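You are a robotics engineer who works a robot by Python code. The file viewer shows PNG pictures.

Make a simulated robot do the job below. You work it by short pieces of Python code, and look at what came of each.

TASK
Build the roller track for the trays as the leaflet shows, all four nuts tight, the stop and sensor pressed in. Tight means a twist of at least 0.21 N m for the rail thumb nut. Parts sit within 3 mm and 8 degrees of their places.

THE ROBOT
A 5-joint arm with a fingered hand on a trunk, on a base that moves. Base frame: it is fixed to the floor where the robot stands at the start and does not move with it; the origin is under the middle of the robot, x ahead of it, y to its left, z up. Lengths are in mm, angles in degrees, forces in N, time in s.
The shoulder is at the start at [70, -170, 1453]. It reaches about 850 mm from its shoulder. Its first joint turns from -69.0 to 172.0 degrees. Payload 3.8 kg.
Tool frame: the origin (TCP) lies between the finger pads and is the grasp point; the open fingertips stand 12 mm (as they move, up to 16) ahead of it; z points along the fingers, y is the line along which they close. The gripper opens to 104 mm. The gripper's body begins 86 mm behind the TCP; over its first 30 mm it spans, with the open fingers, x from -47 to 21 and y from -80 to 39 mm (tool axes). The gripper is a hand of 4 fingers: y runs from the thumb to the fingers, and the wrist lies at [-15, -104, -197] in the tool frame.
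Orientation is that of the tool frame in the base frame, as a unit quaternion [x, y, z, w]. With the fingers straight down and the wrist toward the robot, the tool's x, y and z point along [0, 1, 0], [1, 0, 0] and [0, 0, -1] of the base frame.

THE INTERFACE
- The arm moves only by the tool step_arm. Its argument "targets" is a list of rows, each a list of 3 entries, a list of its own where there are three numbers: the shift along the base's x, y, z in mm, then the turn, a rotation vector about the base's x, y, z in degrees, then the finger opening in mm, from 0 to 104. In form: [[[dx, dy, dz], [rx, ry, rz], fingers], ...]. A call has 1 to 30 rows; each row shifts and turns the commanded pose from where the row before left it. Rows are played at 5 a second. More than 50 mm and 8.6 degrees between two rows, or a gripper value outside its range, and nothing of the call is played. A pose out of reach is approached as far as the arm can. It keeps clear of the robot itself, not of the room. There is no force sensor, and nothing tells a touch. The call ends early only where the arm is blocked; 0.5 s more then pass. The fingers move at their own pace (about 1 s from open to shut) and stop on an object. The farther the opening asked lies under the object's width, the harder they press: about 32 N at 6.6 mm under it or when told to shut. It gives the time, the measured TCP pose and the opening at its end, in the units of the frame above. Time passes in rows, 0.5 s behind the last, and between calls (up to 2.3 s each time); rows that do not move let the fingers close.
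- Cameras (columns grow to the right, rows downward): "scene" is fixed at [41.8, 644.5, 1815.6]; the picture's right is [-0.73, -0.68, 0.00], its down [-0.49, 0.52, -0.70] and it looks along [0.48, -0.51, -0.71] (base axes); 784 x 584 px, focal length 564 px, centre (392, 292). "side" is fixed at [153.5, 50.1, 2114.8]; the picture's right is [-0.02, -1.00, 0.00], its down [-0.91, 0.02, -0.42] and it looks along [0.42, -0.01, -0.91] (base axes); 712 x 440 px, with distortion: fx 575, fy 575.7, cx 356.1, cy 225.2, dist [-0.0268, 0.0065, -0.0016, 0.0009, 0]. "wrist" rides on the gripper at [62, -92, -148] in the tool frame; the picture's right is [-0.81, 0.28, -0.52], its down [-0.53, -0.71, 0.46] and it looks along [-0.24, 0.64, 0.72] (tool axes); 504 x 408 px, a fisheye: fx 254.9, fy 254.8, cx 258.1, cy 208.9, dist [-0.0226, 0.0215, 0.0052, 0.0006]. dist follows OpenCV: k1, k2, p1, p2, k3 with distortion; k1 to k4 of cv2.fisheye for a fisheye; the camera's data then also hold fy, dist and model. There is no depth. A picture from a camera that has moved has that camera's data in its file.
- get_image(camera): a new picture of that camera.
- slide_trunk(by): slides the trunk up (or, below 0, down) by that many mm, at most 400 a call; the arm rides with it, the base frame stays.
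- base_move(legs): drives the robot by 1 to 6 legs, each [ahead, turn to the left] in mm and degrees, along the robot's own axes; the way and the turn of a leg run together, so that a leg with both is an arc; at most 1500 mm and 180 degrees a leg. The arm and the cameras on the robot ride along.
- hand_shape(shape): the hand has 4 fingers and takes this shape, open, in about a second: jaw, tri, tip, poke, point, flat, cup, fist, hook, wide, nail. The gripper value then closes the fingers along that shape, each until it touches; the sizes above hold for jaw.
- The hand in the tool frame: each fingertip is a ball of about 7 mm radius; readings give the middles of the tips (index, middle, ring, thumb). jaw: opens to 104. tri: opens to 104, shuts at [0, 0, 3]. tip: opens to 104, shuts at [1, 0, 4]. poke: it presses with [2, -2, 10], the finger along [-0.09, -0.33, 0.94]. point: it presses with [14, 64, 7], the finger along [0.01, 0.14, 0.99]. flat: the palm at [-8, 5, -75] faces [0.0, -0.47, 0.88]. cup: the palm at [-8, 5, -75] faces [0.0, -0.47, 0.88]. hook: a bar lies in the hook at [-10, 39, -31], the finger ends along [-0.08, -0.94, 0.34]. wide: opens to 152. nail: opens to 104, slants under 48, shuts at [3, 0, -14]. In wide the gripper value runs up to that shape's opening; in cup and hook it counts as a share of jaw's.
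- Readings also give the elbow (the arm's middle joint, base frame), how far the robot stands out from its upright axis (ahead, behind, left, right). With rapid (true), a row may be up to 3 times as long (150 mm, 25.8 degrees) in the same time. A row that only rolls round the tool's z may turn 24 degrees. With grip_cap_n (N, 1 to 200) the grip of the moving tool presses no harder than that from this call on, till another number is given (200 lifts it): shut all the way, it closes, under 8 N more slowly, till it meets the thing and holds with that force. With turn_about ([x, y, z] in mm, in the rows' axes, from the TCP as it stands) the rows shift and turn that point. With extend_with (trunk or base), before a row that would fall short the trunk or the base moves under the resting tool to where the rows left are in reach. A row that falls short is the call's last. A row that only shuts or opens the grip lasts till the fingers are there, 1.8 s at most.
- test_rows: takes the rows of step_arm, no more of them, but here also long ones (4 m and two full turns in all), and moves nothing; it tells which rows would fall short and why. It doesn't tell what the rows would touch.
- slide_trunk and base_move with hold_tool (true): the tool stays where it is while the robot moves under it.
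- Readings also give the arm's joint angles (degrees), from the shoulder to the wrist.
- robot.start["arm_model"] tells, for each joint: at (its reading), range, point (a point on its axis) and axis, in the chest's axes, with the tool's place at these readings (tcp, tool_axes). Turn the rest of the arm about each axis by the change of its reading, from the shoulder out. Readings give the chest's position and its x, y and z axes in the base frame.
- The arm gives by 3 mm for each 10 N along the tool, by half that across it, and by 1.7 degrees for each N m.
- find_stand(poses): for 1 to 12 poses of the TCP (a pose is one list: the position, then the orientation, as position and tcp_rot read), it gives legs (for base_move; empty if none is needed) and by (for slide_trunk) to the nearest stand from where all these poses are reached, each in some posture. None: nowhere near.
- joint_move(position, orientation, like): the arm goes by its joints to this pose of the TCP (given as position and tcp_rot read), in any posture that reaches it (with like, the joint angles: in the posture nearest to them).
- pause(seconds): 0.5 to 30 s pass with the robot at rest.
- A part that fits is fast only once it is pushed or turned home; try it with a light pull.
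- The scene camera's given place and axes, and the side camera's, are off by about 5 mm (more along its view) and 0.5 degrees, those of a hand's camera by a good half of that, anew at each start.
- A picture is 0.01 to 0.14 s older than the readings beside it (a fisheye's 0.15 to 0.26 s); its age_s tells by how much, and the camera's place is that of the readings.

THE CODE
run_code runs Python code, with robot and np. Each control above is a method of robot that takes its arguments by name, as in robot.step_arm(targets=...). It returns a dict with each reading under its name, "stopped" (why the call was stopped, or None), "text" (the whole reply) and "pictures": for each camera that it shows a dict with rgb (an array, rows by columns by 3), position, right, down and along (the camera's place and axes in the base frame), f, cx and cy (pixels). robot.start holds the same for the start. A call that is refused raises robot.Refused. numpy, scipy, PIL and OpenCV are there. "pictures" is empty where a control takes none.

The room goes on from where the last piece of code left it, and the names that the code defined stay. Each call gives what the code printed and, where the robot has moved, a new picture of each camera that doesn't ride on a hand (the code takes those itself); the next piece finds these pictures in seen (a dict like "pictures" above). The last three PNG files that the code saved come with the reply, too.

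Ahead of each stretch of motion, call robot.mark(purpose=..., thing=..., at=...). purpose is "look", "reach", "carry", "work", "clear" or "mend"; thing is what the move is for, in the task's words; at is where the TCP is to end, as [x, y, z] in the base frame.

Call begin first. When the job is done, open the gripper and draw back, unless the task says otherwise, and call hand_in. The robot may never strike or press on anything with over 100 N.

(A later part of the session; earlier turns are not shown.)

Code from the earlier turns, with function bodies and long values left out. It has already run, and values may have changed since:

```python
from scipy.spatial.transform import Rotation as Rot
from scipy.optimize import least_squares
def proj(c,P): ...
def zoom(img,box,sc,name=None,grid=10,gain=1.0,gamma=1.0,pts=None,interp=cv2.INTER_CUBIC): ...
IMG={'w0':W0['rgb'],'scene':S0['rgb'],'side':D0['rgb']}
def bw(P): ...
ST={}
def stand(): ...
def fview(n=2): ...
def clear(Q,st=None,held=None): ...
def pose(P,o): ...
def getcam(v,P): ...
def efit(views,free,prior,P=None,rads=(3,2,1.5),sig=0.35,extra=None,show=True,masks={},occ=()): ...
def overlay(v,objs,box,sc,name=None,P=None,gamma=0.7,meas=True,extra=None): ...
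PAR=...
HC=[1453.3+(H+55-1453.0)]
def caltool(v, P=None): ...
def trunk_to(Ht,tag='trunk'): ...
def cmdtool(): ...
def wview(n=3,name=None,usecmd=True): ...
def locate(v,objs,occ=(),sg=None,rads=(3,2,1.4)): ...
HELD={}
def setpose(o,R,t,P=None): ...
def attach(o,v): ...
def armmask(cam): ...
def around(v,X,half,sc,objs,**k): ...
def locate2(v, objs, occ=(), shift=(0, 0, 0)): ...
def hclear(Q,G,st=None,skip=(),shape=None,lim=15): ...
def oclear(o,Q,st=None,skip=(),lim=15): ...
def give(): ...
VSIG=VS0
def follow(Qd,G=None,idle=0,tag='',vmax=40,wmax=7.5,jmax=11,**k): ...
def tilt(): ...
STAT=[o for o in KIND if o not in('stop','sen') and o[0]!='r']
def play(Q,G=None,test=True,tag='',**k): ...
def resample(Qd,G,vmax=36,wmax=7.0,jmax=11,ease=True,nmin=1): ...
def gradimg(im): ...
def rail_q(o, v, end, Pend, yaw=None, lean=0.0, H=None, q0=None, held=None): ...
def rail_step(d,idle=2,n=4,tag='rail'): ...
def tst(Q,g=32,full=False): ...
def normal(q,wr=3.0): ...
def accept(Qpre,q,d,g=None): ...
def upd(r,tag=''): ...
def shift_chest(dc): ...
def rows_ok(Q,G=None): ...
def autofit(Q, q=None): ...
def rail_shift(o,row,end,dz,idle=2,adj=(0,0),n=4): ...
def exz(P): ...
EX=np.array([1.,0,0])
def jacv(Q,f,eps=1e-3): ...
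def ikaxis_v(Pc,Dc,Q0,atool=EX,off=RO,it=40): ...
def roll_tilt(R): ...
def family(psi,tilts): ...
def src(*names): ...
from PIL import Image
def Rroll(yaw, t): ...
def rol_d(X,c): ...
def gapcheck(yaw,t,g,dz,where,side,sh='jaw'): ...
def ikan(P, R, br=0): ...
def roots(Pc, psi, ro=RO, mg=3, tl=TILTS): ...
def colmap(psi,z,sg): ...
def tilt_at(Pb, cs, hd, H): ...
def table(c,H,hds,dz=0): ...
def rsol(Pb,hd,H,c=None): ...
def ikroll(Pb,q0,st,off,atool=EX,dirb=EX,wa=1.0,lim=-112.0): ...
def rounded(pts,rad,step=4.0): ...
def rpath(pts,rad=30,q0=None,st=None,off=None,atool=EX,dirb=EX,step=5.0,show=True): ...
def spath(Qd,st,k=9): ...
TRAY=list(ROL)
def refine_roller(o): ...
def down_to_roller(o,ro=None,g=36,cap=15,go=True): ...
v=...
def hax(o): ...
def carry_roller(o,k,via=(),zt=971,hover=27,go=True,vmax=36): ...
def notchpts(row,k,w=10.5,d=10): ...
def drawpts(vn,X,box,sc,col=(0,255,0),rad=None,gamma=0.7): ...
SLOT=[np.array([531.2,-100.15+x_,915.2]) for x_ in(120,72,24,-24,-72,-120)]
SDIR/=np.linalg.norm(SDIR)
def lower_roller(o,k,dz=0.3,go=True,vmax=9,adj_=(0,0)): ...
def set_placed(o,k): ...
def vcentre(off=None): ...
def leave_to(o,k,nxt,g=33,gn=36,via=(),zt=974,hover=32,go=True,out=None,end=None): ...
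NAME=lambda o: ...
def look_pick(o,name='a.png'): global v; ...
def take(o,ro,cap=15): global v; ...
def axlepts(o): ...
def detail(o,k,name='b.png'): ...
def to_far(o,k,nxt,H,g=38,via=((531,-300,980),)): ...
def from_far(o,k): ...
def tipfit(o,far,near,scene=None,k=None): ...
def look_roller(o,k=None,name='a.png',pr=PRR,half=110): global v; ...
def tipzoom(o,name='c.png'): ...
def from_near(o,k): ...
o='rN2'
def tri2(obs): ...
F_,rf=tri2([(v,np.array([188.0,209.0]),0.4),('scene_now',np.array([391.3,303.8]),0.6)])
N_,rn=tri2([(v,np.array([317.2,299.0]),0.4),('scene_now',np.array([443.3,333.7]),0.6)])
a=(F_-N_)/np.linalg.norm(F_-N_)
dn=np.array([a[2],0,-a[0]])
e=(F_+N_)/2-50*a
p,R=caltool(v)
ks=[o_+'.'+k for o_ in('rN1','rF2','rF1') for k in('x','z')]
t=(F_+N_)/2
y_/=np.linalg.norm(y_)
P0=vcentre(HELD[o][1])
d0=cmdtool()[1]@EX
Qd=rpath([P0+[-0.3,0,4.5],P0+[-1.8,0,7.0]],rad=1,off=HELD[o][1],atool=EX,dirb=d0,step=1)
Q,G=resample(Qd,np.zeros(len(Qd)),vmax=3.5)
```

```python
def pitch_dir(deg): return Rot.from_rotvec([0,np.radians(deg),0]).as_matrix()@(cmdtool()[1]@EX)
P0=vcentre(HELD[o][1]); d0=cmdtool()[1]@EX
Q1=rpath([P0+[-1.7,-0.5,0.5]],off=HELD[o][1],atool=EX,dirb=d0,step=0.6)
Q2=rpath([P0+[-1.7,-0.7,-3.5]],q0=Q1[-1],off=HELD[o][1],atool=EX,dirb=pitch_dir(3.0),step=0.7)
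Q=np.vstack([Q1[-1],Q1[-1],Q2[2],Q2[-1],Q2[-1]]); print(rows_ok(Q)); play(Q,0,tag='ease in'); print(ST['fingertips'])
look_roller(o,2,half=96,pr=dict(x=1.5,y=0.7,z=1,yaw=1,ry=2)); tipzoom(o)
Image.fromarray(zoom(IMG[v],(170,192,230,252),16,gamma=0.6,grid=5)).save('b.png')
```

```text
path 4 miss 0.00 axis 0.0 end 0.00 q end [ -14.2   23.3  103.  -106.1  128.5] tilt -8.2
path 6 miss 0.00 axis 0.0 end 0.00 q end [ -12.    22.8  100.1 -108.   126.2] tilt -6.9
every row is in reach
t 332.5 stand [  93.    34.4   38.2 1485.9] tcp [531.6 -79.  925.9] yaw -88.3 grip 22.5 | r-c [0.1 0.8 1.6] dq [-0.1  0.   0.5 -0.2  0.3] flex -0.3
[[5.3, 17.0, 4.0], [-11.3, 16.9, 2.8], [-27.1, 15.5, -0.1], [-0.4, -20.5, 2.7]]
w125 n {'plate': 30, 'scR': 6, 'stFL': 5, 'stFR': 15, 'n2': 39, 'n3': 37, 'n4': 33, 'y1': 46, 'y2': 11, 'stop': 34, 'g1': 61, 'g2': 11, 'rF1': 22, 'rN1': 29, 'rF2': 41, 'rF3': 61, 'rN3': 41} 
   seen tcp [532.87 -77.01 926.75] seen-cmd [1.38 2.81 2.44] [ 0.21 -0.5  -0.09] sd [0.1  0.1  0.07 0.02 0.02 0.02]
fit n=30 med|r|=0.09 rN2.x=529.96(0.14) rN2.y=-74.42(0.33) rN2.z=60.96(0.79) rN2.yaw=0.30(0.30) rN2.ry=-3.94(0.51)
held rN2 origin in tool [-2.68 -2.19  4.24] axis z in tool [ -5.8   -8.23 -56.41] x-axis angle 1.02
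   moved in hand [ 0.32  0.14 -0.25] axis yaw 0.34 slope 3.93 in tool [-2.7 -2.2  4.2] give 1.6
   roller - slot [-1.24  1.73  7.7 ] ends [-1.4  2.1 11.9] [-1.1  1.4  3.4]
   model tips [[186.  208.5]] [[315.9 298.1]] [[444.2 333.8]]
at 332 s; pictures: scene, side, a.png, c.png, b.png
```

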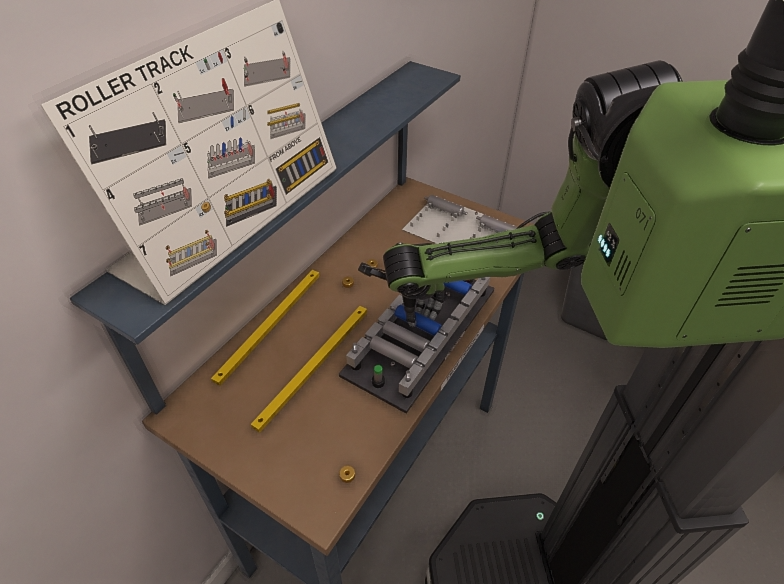

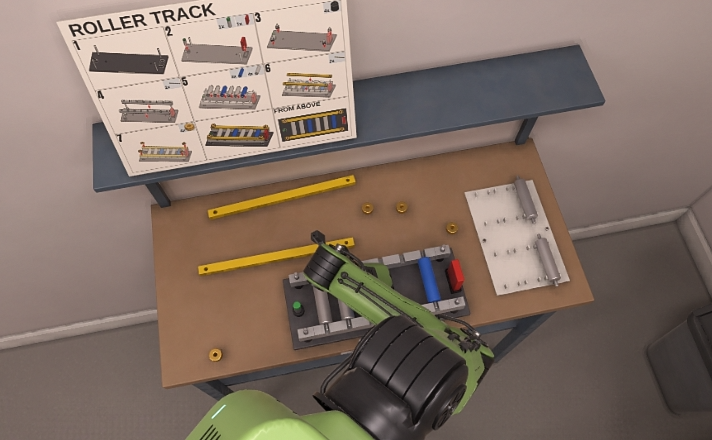

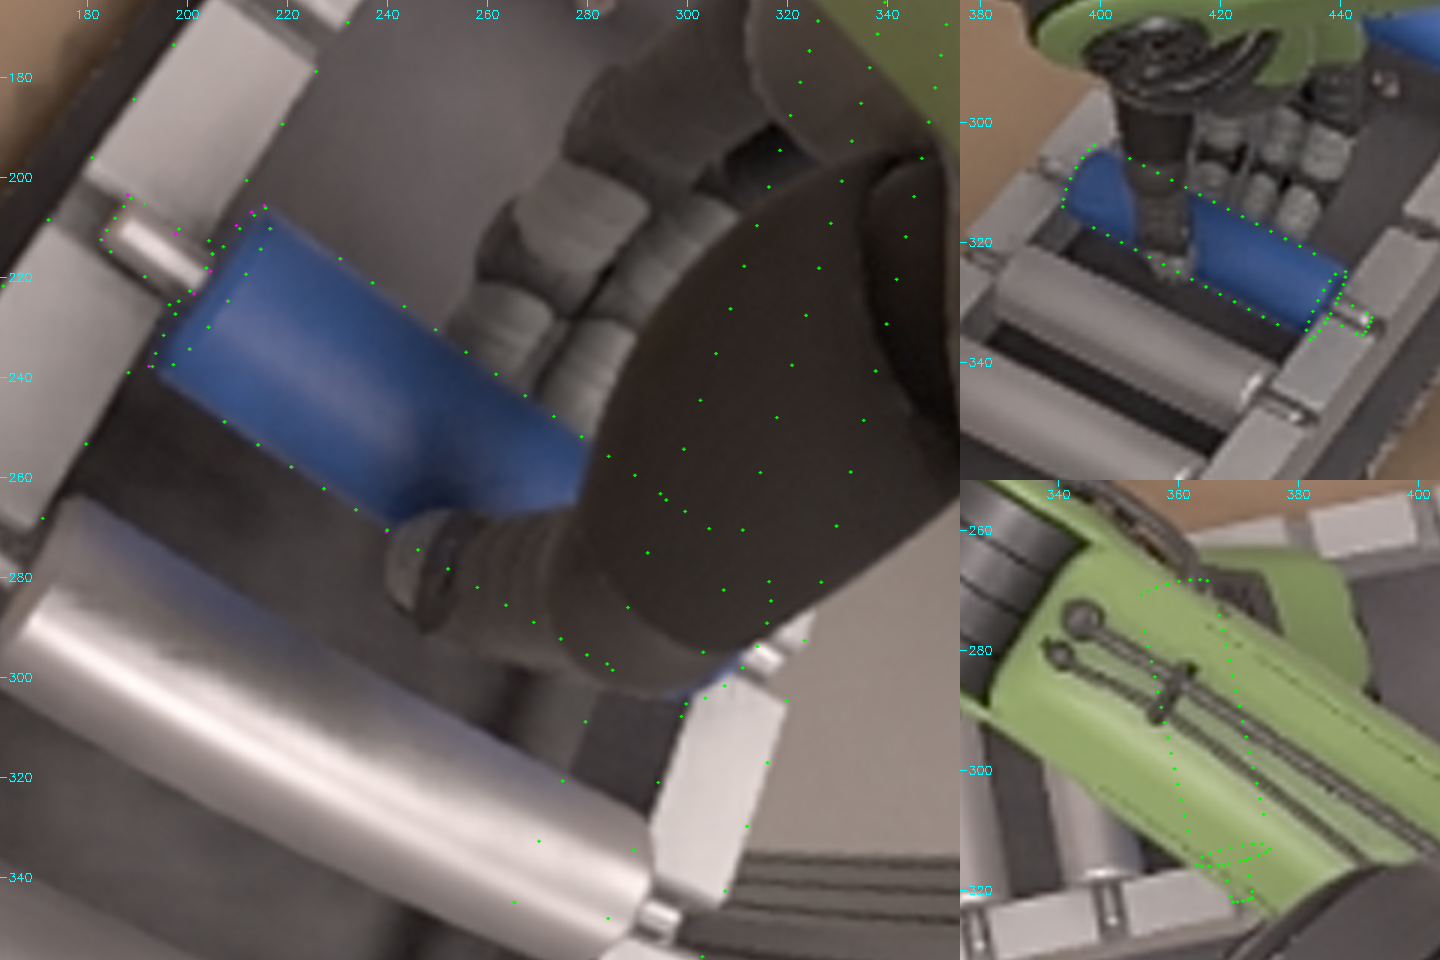

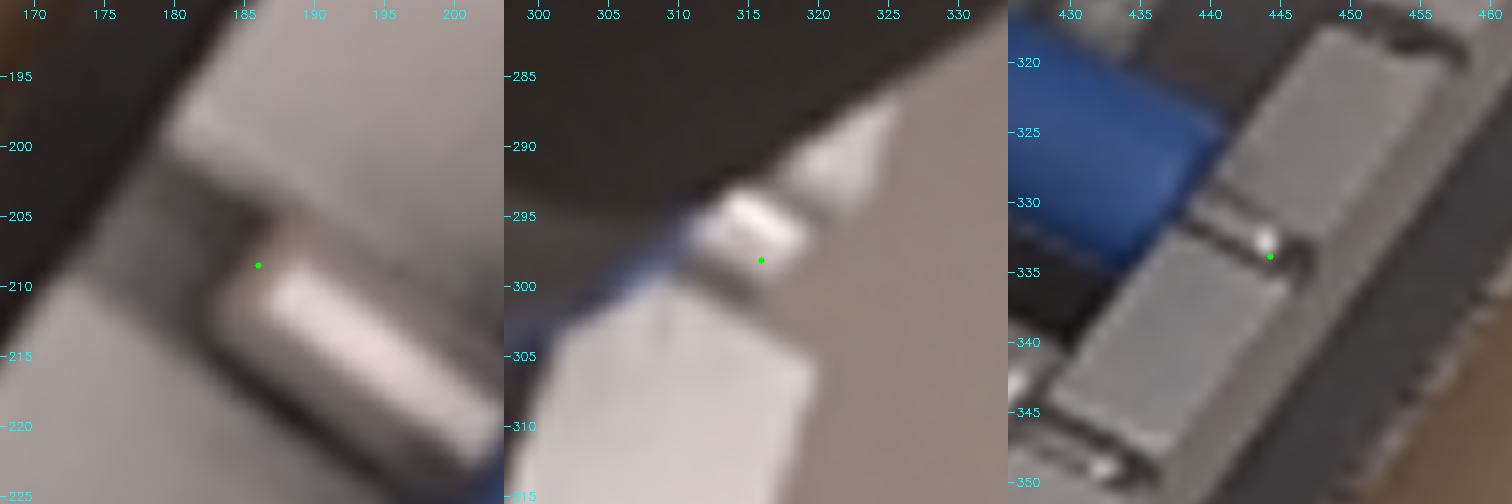

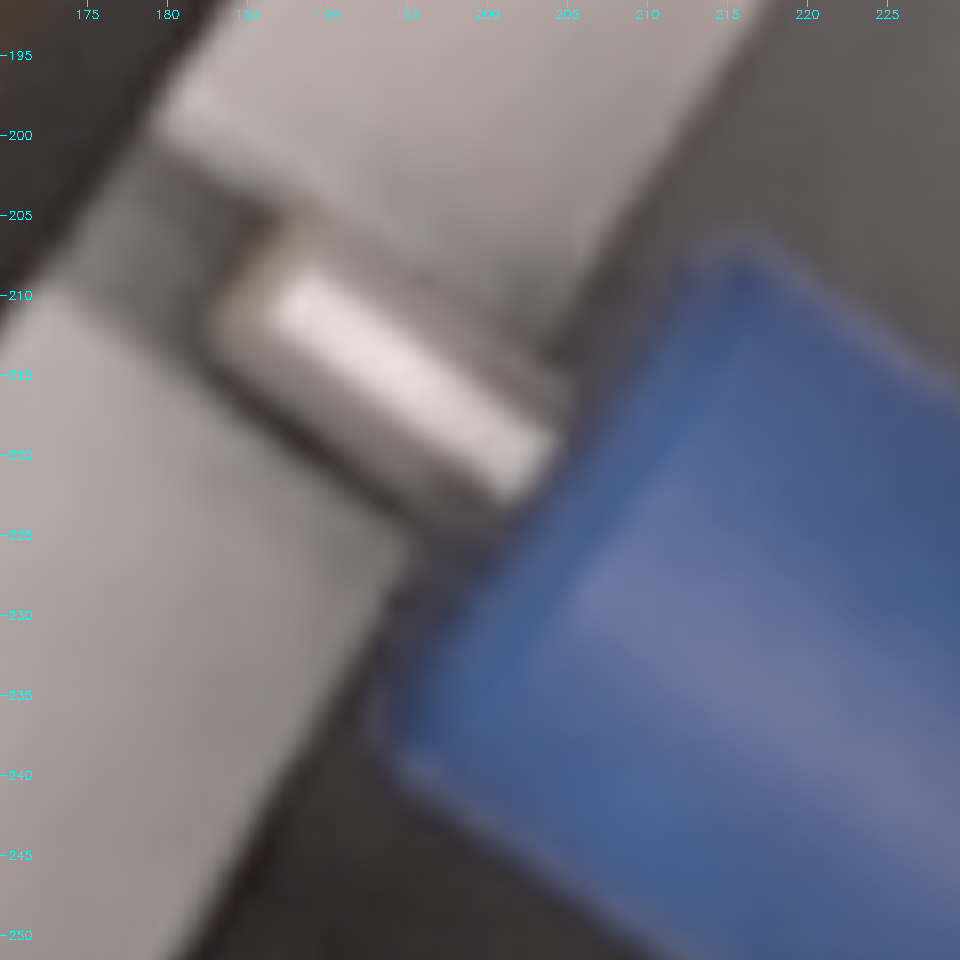

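```python
P0=vcentre(HELD[o][1])
Q2=rpath([P0+[0.6,-1.2,-6.8]],off=HELD[o][1],atool=EX,dirb=pitch_dir(3.0),step=0.7)
Q=np.vstack([Q2[3],Q2[6],Q2[-1],Q2[-1]]); print(rows_ok(Q)); play(Q,0,tag='seat'); print(ST['fingertips'])
look_roller(o,2,half=96,pr=dict(x=1.5,y=0.7,z=1,yaw=1,ry=2)); detail(o,2)
```

```text
path 10 miss 0.00 axis 0.0 end 0.00 q end [  -9.8   22.3   96.4 -109.   123.9] tilt -5.9
every row is in reach
t 333.5 stand [  93.    34.4   38.2 1485.9] tcp [532.1 -79.4 921.3] yaw -88.6 grip 22.5 | r-c [-0.2  1.6  3.9] dq [-0.1 -0.   0.6 -0.3  0.4] flex -0.2
[[5.3, 17.0, 4.0], [-11.3, 16.9, 2.8], [-27.1, 15.5, -0.1], [-0.4, -20.5, 2.7]]
w126 n {'plate': 29, 'scR': 10, 'stFR': 12, 'n2': 32, 'n3': 29, 'n4': 31, 'y1': 44, 'y2': 3, 'stop': 31, 'g1': 33, 'g2': 11, 'rF1': 23, 'rN1': 26, 'rF2': 40, 'rF3': 61, 'rN3': 58} 
   seen tcp [533.08 -77.77 920.85] seen-cmd [0.78 3.17 3.44] [-0.36 -0.82 -0.09] sd [0.13 0.1  0.07 0.02 0.03 0.02]
fit n=27 med|r|=0.17 rN2.x=530.20(0.15) rN2.y=-75.29(0.36) rN2.z=54.87(0.71) rN2.yaw=0.41(0.38) rN2.ry=-2.50(0.45)
held rN2 origin in tool [-2.45 -2.16  4.47] axis z in tool [ -6.99  -8.26 -56.27] x-axis angle 0.91
   moved in hand [ 0.21  0.   -0.25] axis yaw 0.47 slope 2.48 in tool [-2.5 -2.2  4.5] give 3.9
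   roller - slot [-1.    0.86  1.61] ends [-1.1  1.4  4.3] [-0.9  0.4 -1.1]
   model tips [[186.3 207.8]] [[314.4 298.2]] [[444.2 334.8]]
at 334 s; pictures: scene, side, a.png, b.png
```

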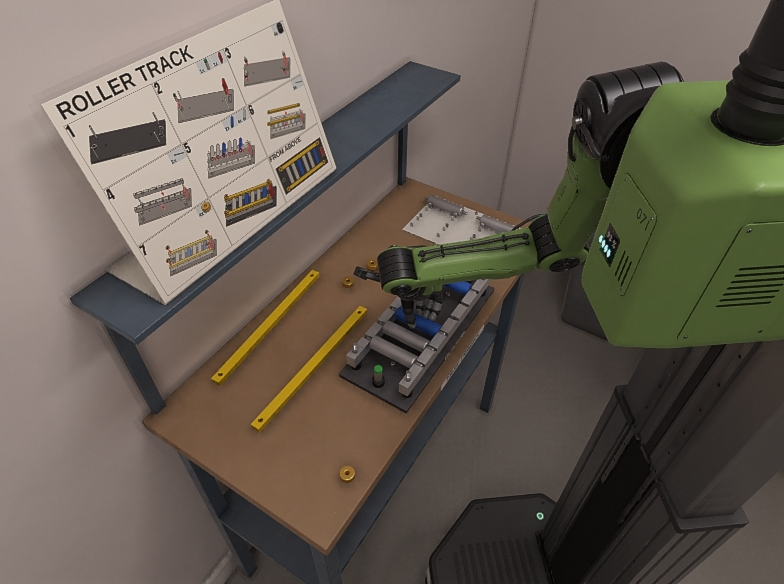

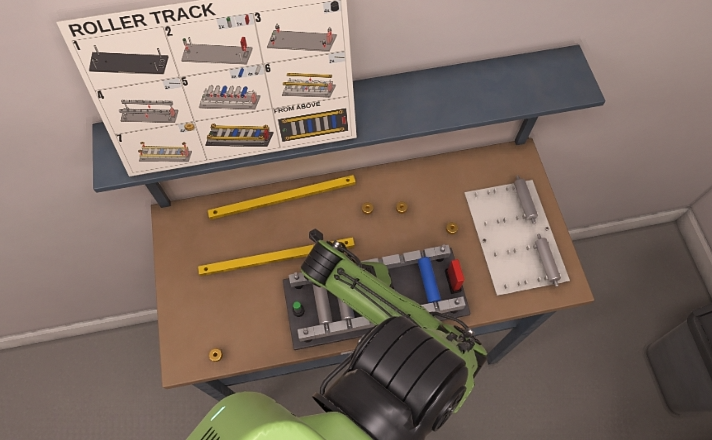

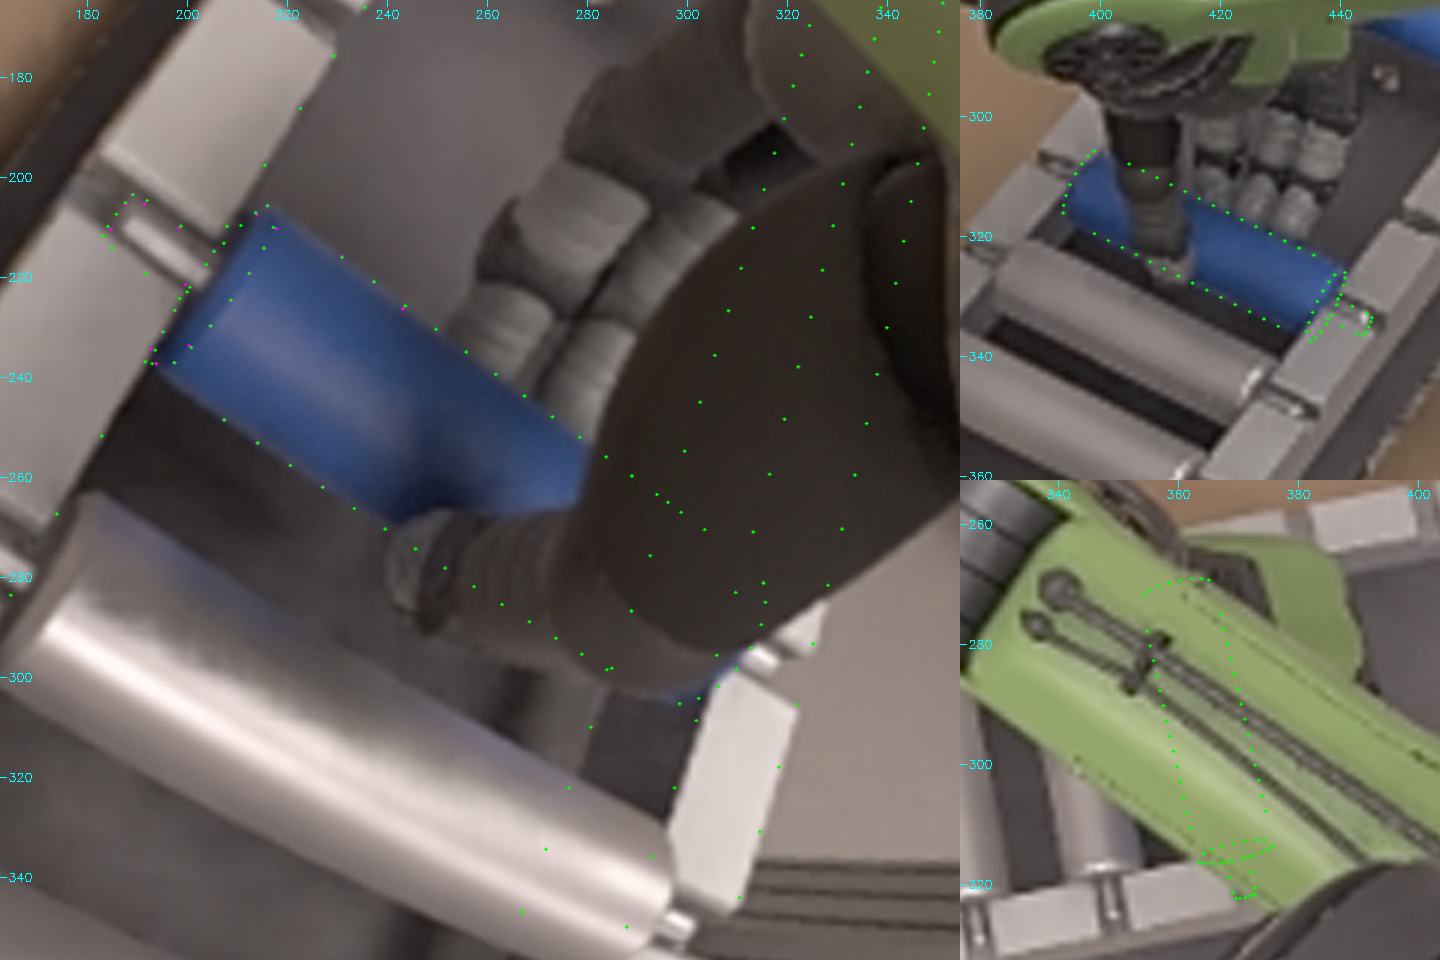

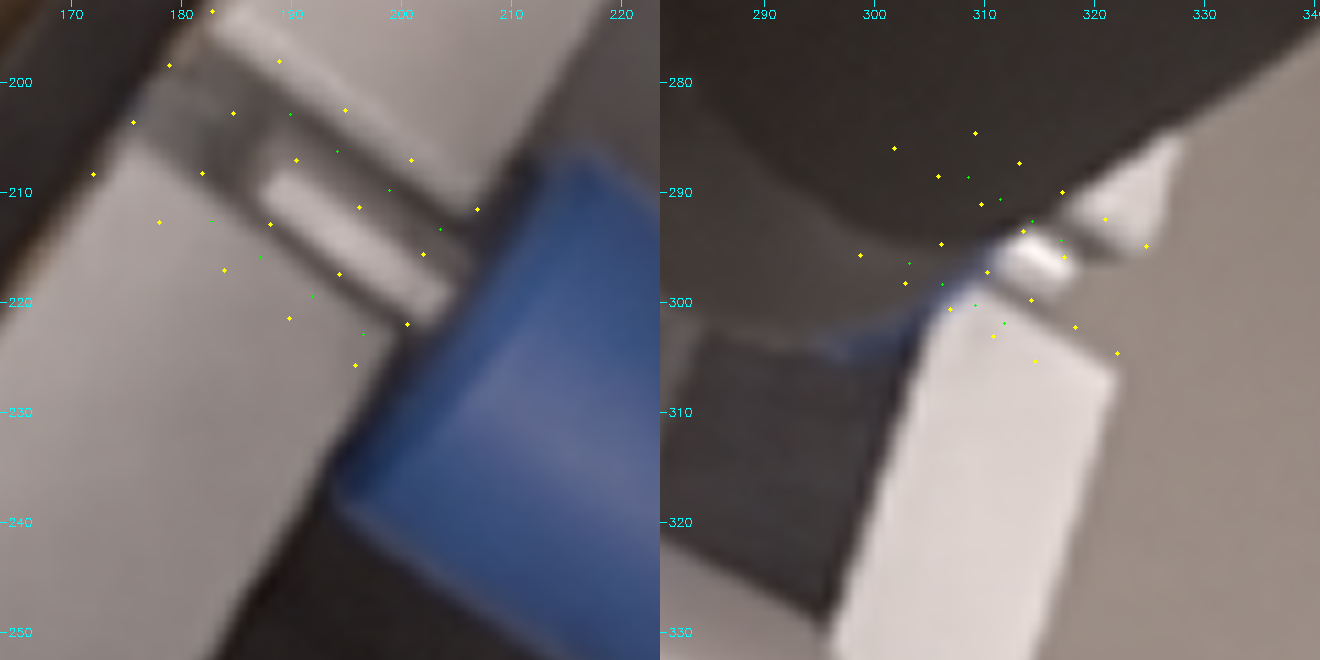

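```python
for S in SLOT: S[2]=916.0
res=to_far('rN2',2,'rF3',1374,g=34)
if res is True:
    print(look_pick('rF3'))
    Image.fromarray(np.hstack([around('scene_now',SLOT[2],50,7,['rN1','rF2','rN2'],meas=False),around('side_now',SLOT[2],50,7,['rN1','rF2','rN2'],meas=False)])).save('b.png')
```

```text
path 16 miss 0.00 axis 0.0 end 0.00 q end [ -2.3  56.1  39.  -71.3 111.7] tilt 26.3
after trunk {'shelf': 81, 'bench': 83} {'rF3': 10.6}
path 98 miss 0.23 axis 4.1 end 0.00 q end [-25.6  57.2  65.3 -90.7 128.4] tilt 38.2
{'shelf': 54, 'bench': 76} first {'rF2': 1.8, 'rN2': -2.0} rest {}
15 every row is in reach
t 334.8 stand [  92.9   34.5   38.2 1485.9] tcp [531.6 -80.  920.1] yaw -88.5 grip 35.0 | r-c [-0.7  0.9  2.7] dq [-0.2 -0.   0.4 -0.1  0.4] flex -0.1
tips [[5.9, 23.1, 3.9], [-10.7, 23.7, 4.6], [-27.9, 23.8, 0.2], [0.2, -26.6, 3.4]]
t 338.2 stand [  92.9   34.5   38.2 1485.9] tcp [ 625.4 -494.5 1040.4] yaw -90.0 grip 36.8 | r-c [0.5 2.  0.6] dq [-0.5  0.   0.8 -0.3  0.6] flex -0.1
t 340.1 stand [  92.8   34.5   38.2 1374. ] tcp [ 625.1 -494.2  929.7] yaw -90.1 grip 36.8 | r-c [0.1 2.3 1.8] dq [-0.4  0.   0.7 -0.1  0.6] flex 0.1
path 16 miss 0.00 axis 0.0 end 0.00 q end [ -2.2  56.1  38.9 -71.2 111.7] tilt 26.3
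every row is in reach
t 342.2 stand [  92.8   34.5   38.2 1374. ] tcp [ 701.2 -505.2  916.1] yaw -90.4 grip 36.8 | r-c [1.3 2.2 1.8] dq [-0.3 -0.   0.6 -0.5  0.6] flex 0.0
w127 n {'rF3': 38, 'rN3': 60} 
   seen tcp [ 699.93 -507.46  913.42] seen-cmd [ 0.05 -0.07 -0.88] [ 0.02 -0.13 -0.1 ] sd [0.28 0.24 0.27 0.07 0.07 0.04]
fit n=37 med|r|=0.20 rF3.x=696.89(0.10) rF3.y=-509.50(0.13) rF3.yaw=-0.24(0.19)
rF3 moved [0.   0.11 0.  ] yaw -0.24 37
True
at 342 s; pictures: scene, side, a.png, b.png
```

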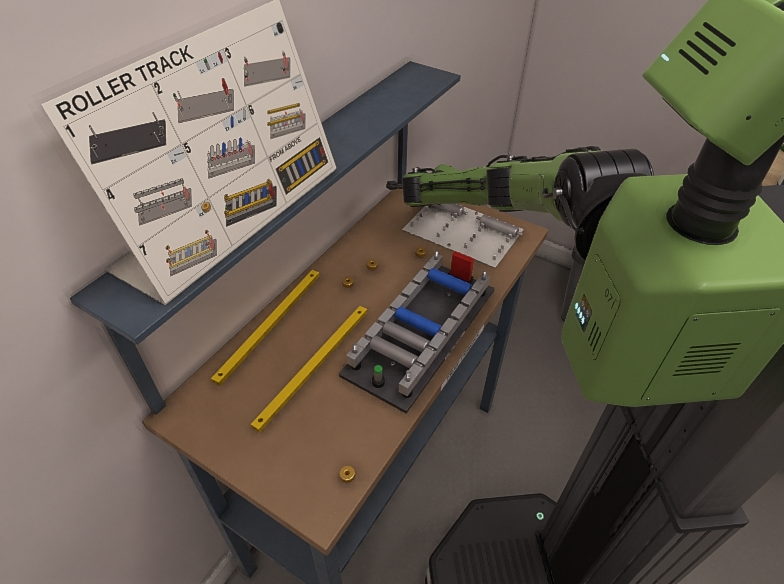

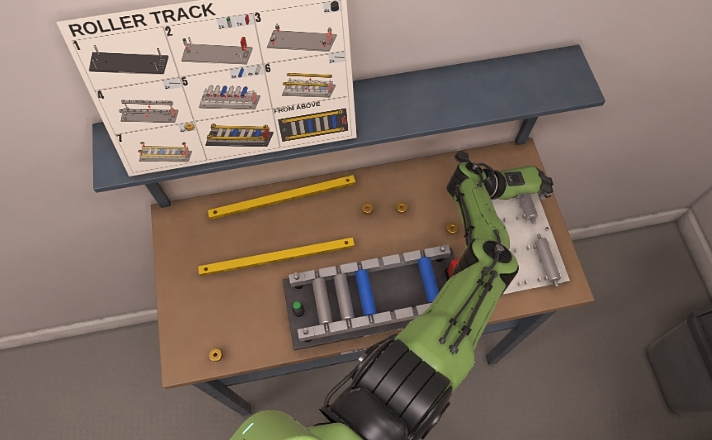

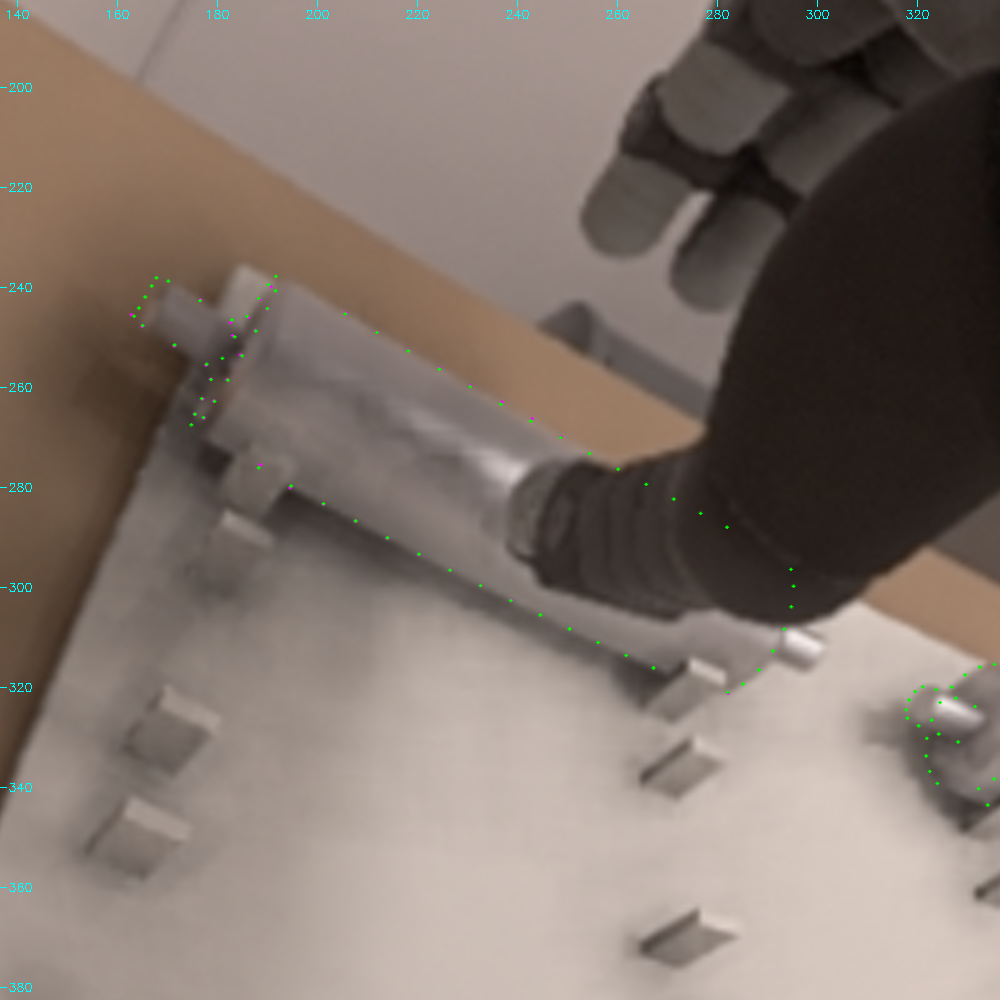

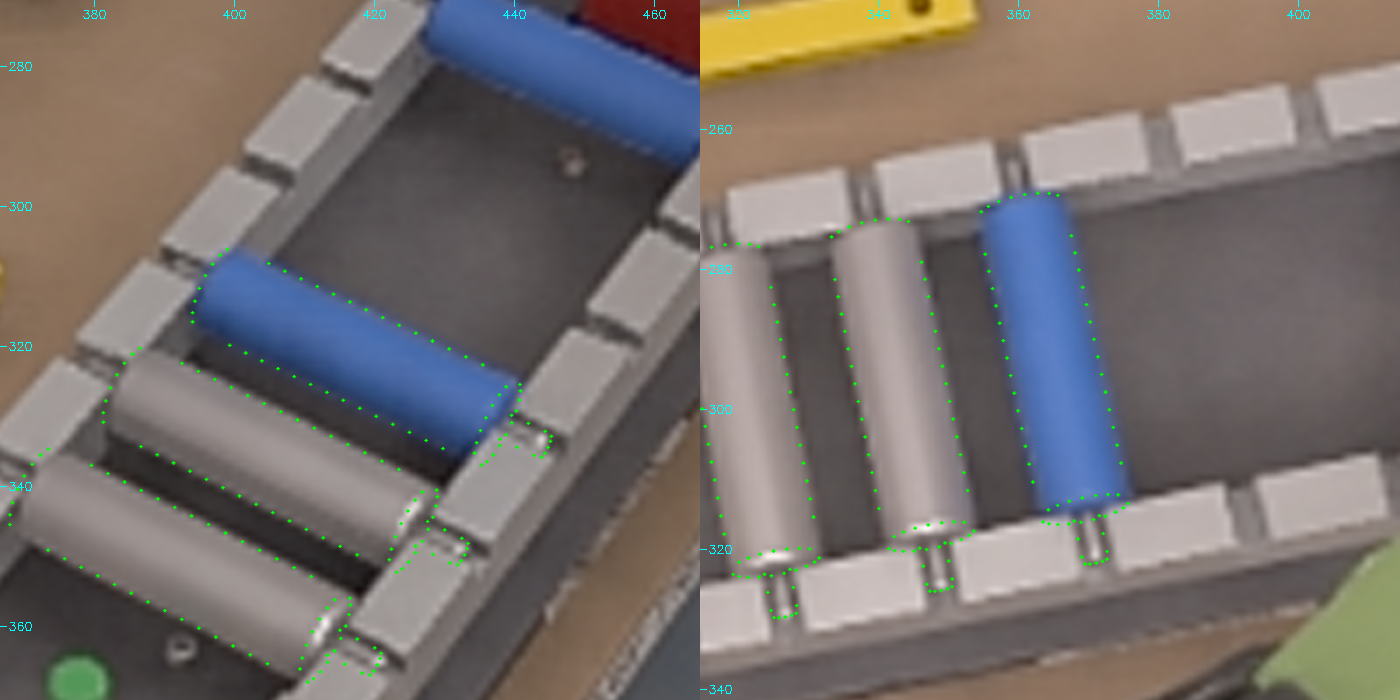

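```python
o='rF3'; PAR['rF3.x']-=1.2
TYP=np.array([1.0,1.6,1.5])
def carry_roller(o,k,via=(),zt=971,hover=23.5,go=True,vmax=36):
    S=SLOT[k]-TYP; off=HELD[o][1]; a=hax(o)*0.5+np.array([1,0.022,0])*0.5; a/=np.linalg.norm(a)
    Qd=rpath(list(via)+[np.r_[S[:2],zt],S+[0,0,hover]],rad=[60]*len(via)+[22],off=off,atool=a,dirb=SDIR)
    n=len(Qd); print(clear(Qd),'hand',hclear(Qd[3:],22,skip=(o,),lim=12),'roller',oclear(o,Qd[6:],lim=12))
    Q,G=resample(Qd,np.zeros(n),vmax=vmax); ok=rows_ok(Q); print(len(Q),ok)
    if go and ok.startswith('every'): follow(Qd,0,idle=2,tag='carry '+o,vmax=vmax); return True
    return Qd
def from_far(o,k):
    t_=np.array(ST['fingertips']); assert 33<t_[0,1]-t_[3,1]<41
    robot.mark(purpose='carry',thing=NAME(o),at=bw(SLOT[k]+[3,0,5]).round(0).tolist())
    P0=vcentre(HELD[o][1]); dH=1486.5-HC[0]
    Qd=rpath([P0+[0,0,36],np.r_[625,P0[1]+50,920]],rad=18,off=HELD[o][1],atool=hax(o),step=3); c_=clear(Qd[-1],stand()+[0,0,0,dH]); print(c_,oclear(o,Qd[10:],lim=20)); assert c_.get('shelf',99)>25
    follow(Qd,0,tag='lift',vmax=24); print(ST['fingertips']); t_=np.array(ST['fingertips']); assert t_[0,1]-t_[3,1]>33
    trunk_to(1486.5)
    return carry_roller(o,k,via=[(531,-290,980)],zt=970,vmax=32)
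if take(o,[-3,0,6.0]):
    Image.open('a.png').save('c.png')
    if from_far(o,3) is True:
        print(ST['fingertips']); look_roller(o,3,half=120); tipzoom(o,'b.png')
```

```text
path 11 miss 0.00 axis 0.0 end 0.00 q end [  5.7  54.   26.2 -61.4 107.4] tilt 20.6
{'rF3': 2.7, 'bench': 1.3}
5 every row is in reach
t 344.2 stand [  92.8   34.5   38.2 1374. ] tcp [ 698.9 -505.3  886.5] yaw -89.9 grip 32.0 | r-c [0.2 2.  2.2] dq [-0.5 -0.1  1.  -0.6  0.6] flex 0.0
t 345.1 stand [  92.8   34.5   38.2 1374. ] tcp [ 698.8 -505.5  886.7] yaw -89.9 grip 23.2 | r-c [0.1 1.8 2.4] dq [-0.5 -0.   1.  -0.5  0.5] flex 0.1
tips [[5.7, 17.8, 4.0], [-11.0, 18.8, 4.6], [-27.9, 16.2, 0.2], [0.1, -19.5, 2.9]]
t 345.6 stand [  92.8   34.5   38.2 1374. ] tcp [ 698.8 -505.2  886.8] yaw -89.9 grip 22.2 | r-c [0.2 2.1 2.5] dq [-0.6 -0.1  1.1 -0.5  0.5] flex 0.1
tips [[5.7, 17.8, 4.0], [-11.0, 17.7, 4.6], [-27.4, 16.5, 1.6], [-0.5, -17.7, 3.0]]
w128 n {'rN3': 47} 
   seen tcp [ 699.45 -507.66  884.15] seen-cmd [ 0.79 -0.34 -0.15] [-0.   -0.02  0.05] sd [0.35 0.36 0.53 0.07 0.07 0.07]
fit n=32 med|r|=0.21 rF3.x=694.87(0.10) rF3.y=-509.70(0.39) rF3.z=16.00(0.27) rF3.yaw=-0.92(0.29) rF3.ry=-0.19(0.22)
held rF3 origin in tool [-4.56 -0.28  6.55] axis z in tool [ -0.3   20.2  -53.62] x-axis angle 0.88
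path 39 miss 0.00 axis 0.0 end 0.00 q end [-24.2  56.2  71.5 -95.9 127. ] tilt 36.0
{'shelf': 50} {}
t 348.0 stand [  92.8   34.5   38.2 1374. ] tcp [ 630.  -453.1  927.9] yaw -89.0 grip 0.0 | r-c [0.4 2.6 2.5] dq [-0.5 -0.   1.  -0.4  0.7] flex 0.1
[[5.9, 5.9, 4.1], [-12.1, 3.2, 2.6], [-26.8, 2.5, 0.3], [-1.0, -1.2, 2.1]]
Traceback (most recent call last):
  File "code233", line 20, in <module>
    if from_far(o,3) is True:
       ~~~~~~~~^^^^^
  File "code233", line 15, in from_far
    follow(Qd,0,tag='lift',vmax=24); print(ST['fingertips']); t_=np.array(ST['fingertips']); assert t_[0,1]-t_[3,1]>33
                                                                                                    ^^^^^^^^^^^^^^^^^^
AssertionError
at 348 s; pictures: scene, side, a.png, c.png
```

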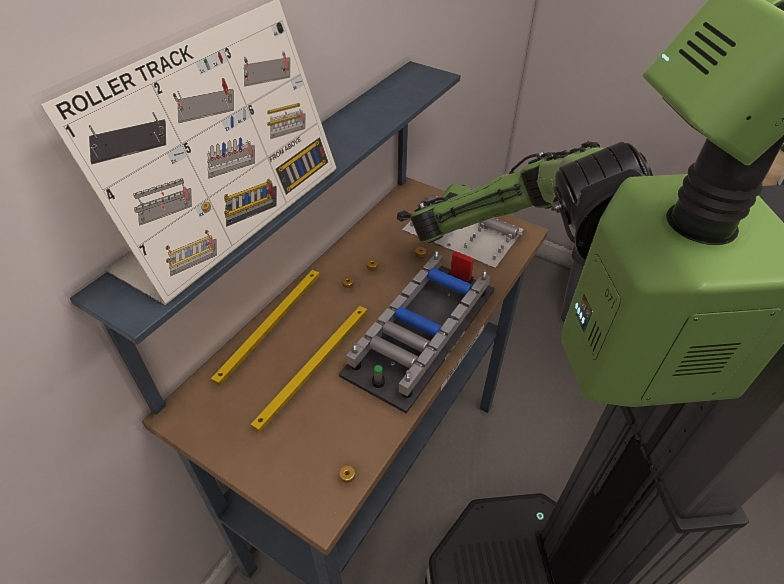

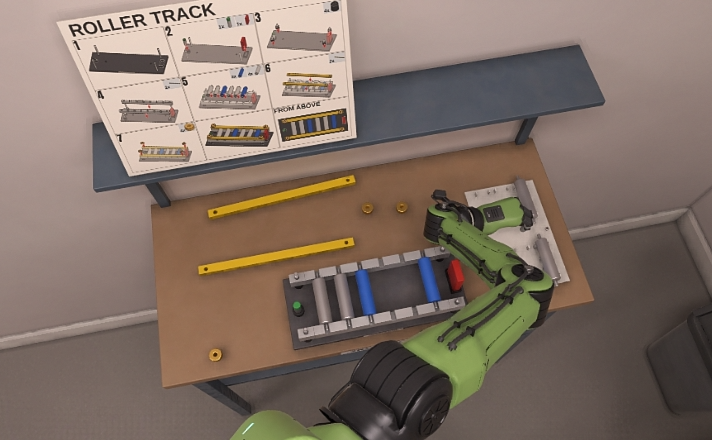

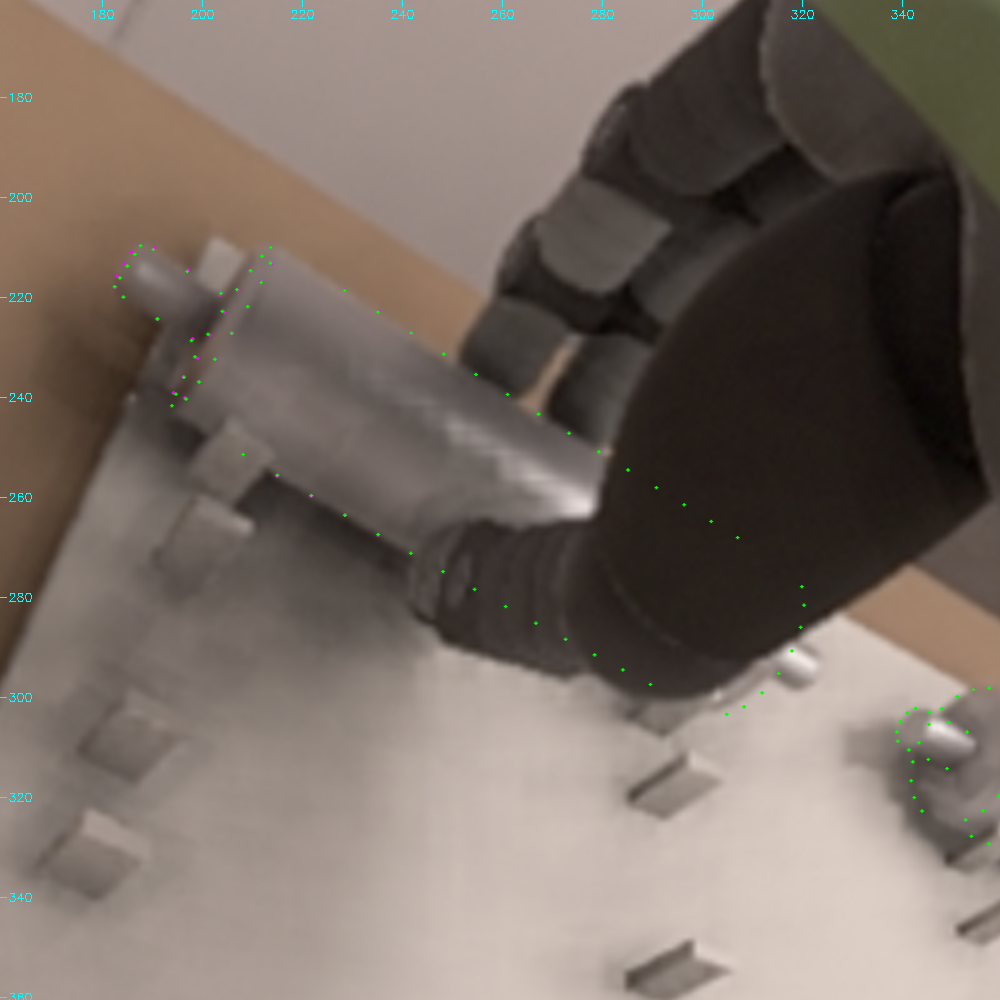

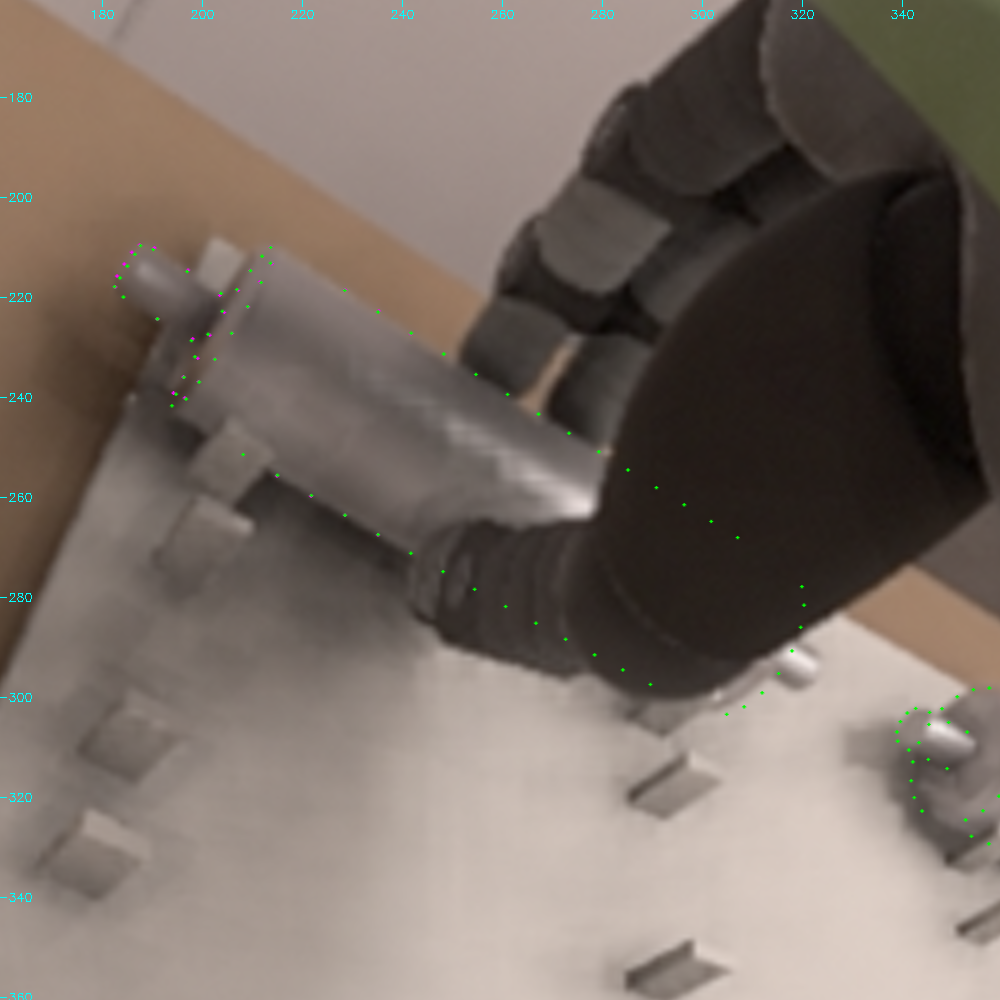

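```python
TRAY.append('rF3'); PAR['rF3.x'],PAR['rF3.y'],PAR['rF3.z'],PAR['rF3.yaw'],PAR['rF3.rx'],PAR['rF3.ry']=695.5,-509.6,15.87,-0.2,0.,0.
v=wview(); fview(); locate(v,STAT+['rN3'],sg=VSIG*1.5); refine_roller('rF3')
overlay(v,STAT+TRAY,(0,0,504,408),2,name='a.png',meas=False)
Image.fromarray(np.hstack([around('scene_now',pose(PAR,'rF3')[1],40,8,TRAY,meas=False),around('side_now',pose(PAR,'rF3')[1],40,8,TRAY,meas=False)])).save('b.png')
around(v,pose(PAR,'rF3')[1],70,7,TRAY,name='c.png')
```

```text
w129 n {'rN3': 31} 
   seen tcp [ 630.26 -454.63  925.03] seen-cmd [ 0.7   1.05 -0.38] [ 0.04  0.02 -0.01] sd [0.5  0.51 0.67 0.1  0.1  0.1 ]
fit n=48 med|r|=0.29 rF3.x=694.71(0.13) rF3.y=-508.54(0.16) rF3.yaw=-0.04(0.24)
rF3 moved [-0.79  1.06  0.  ] yaw -0.04 48
at 348 s; pictures: a.png, b.png, c.png
```

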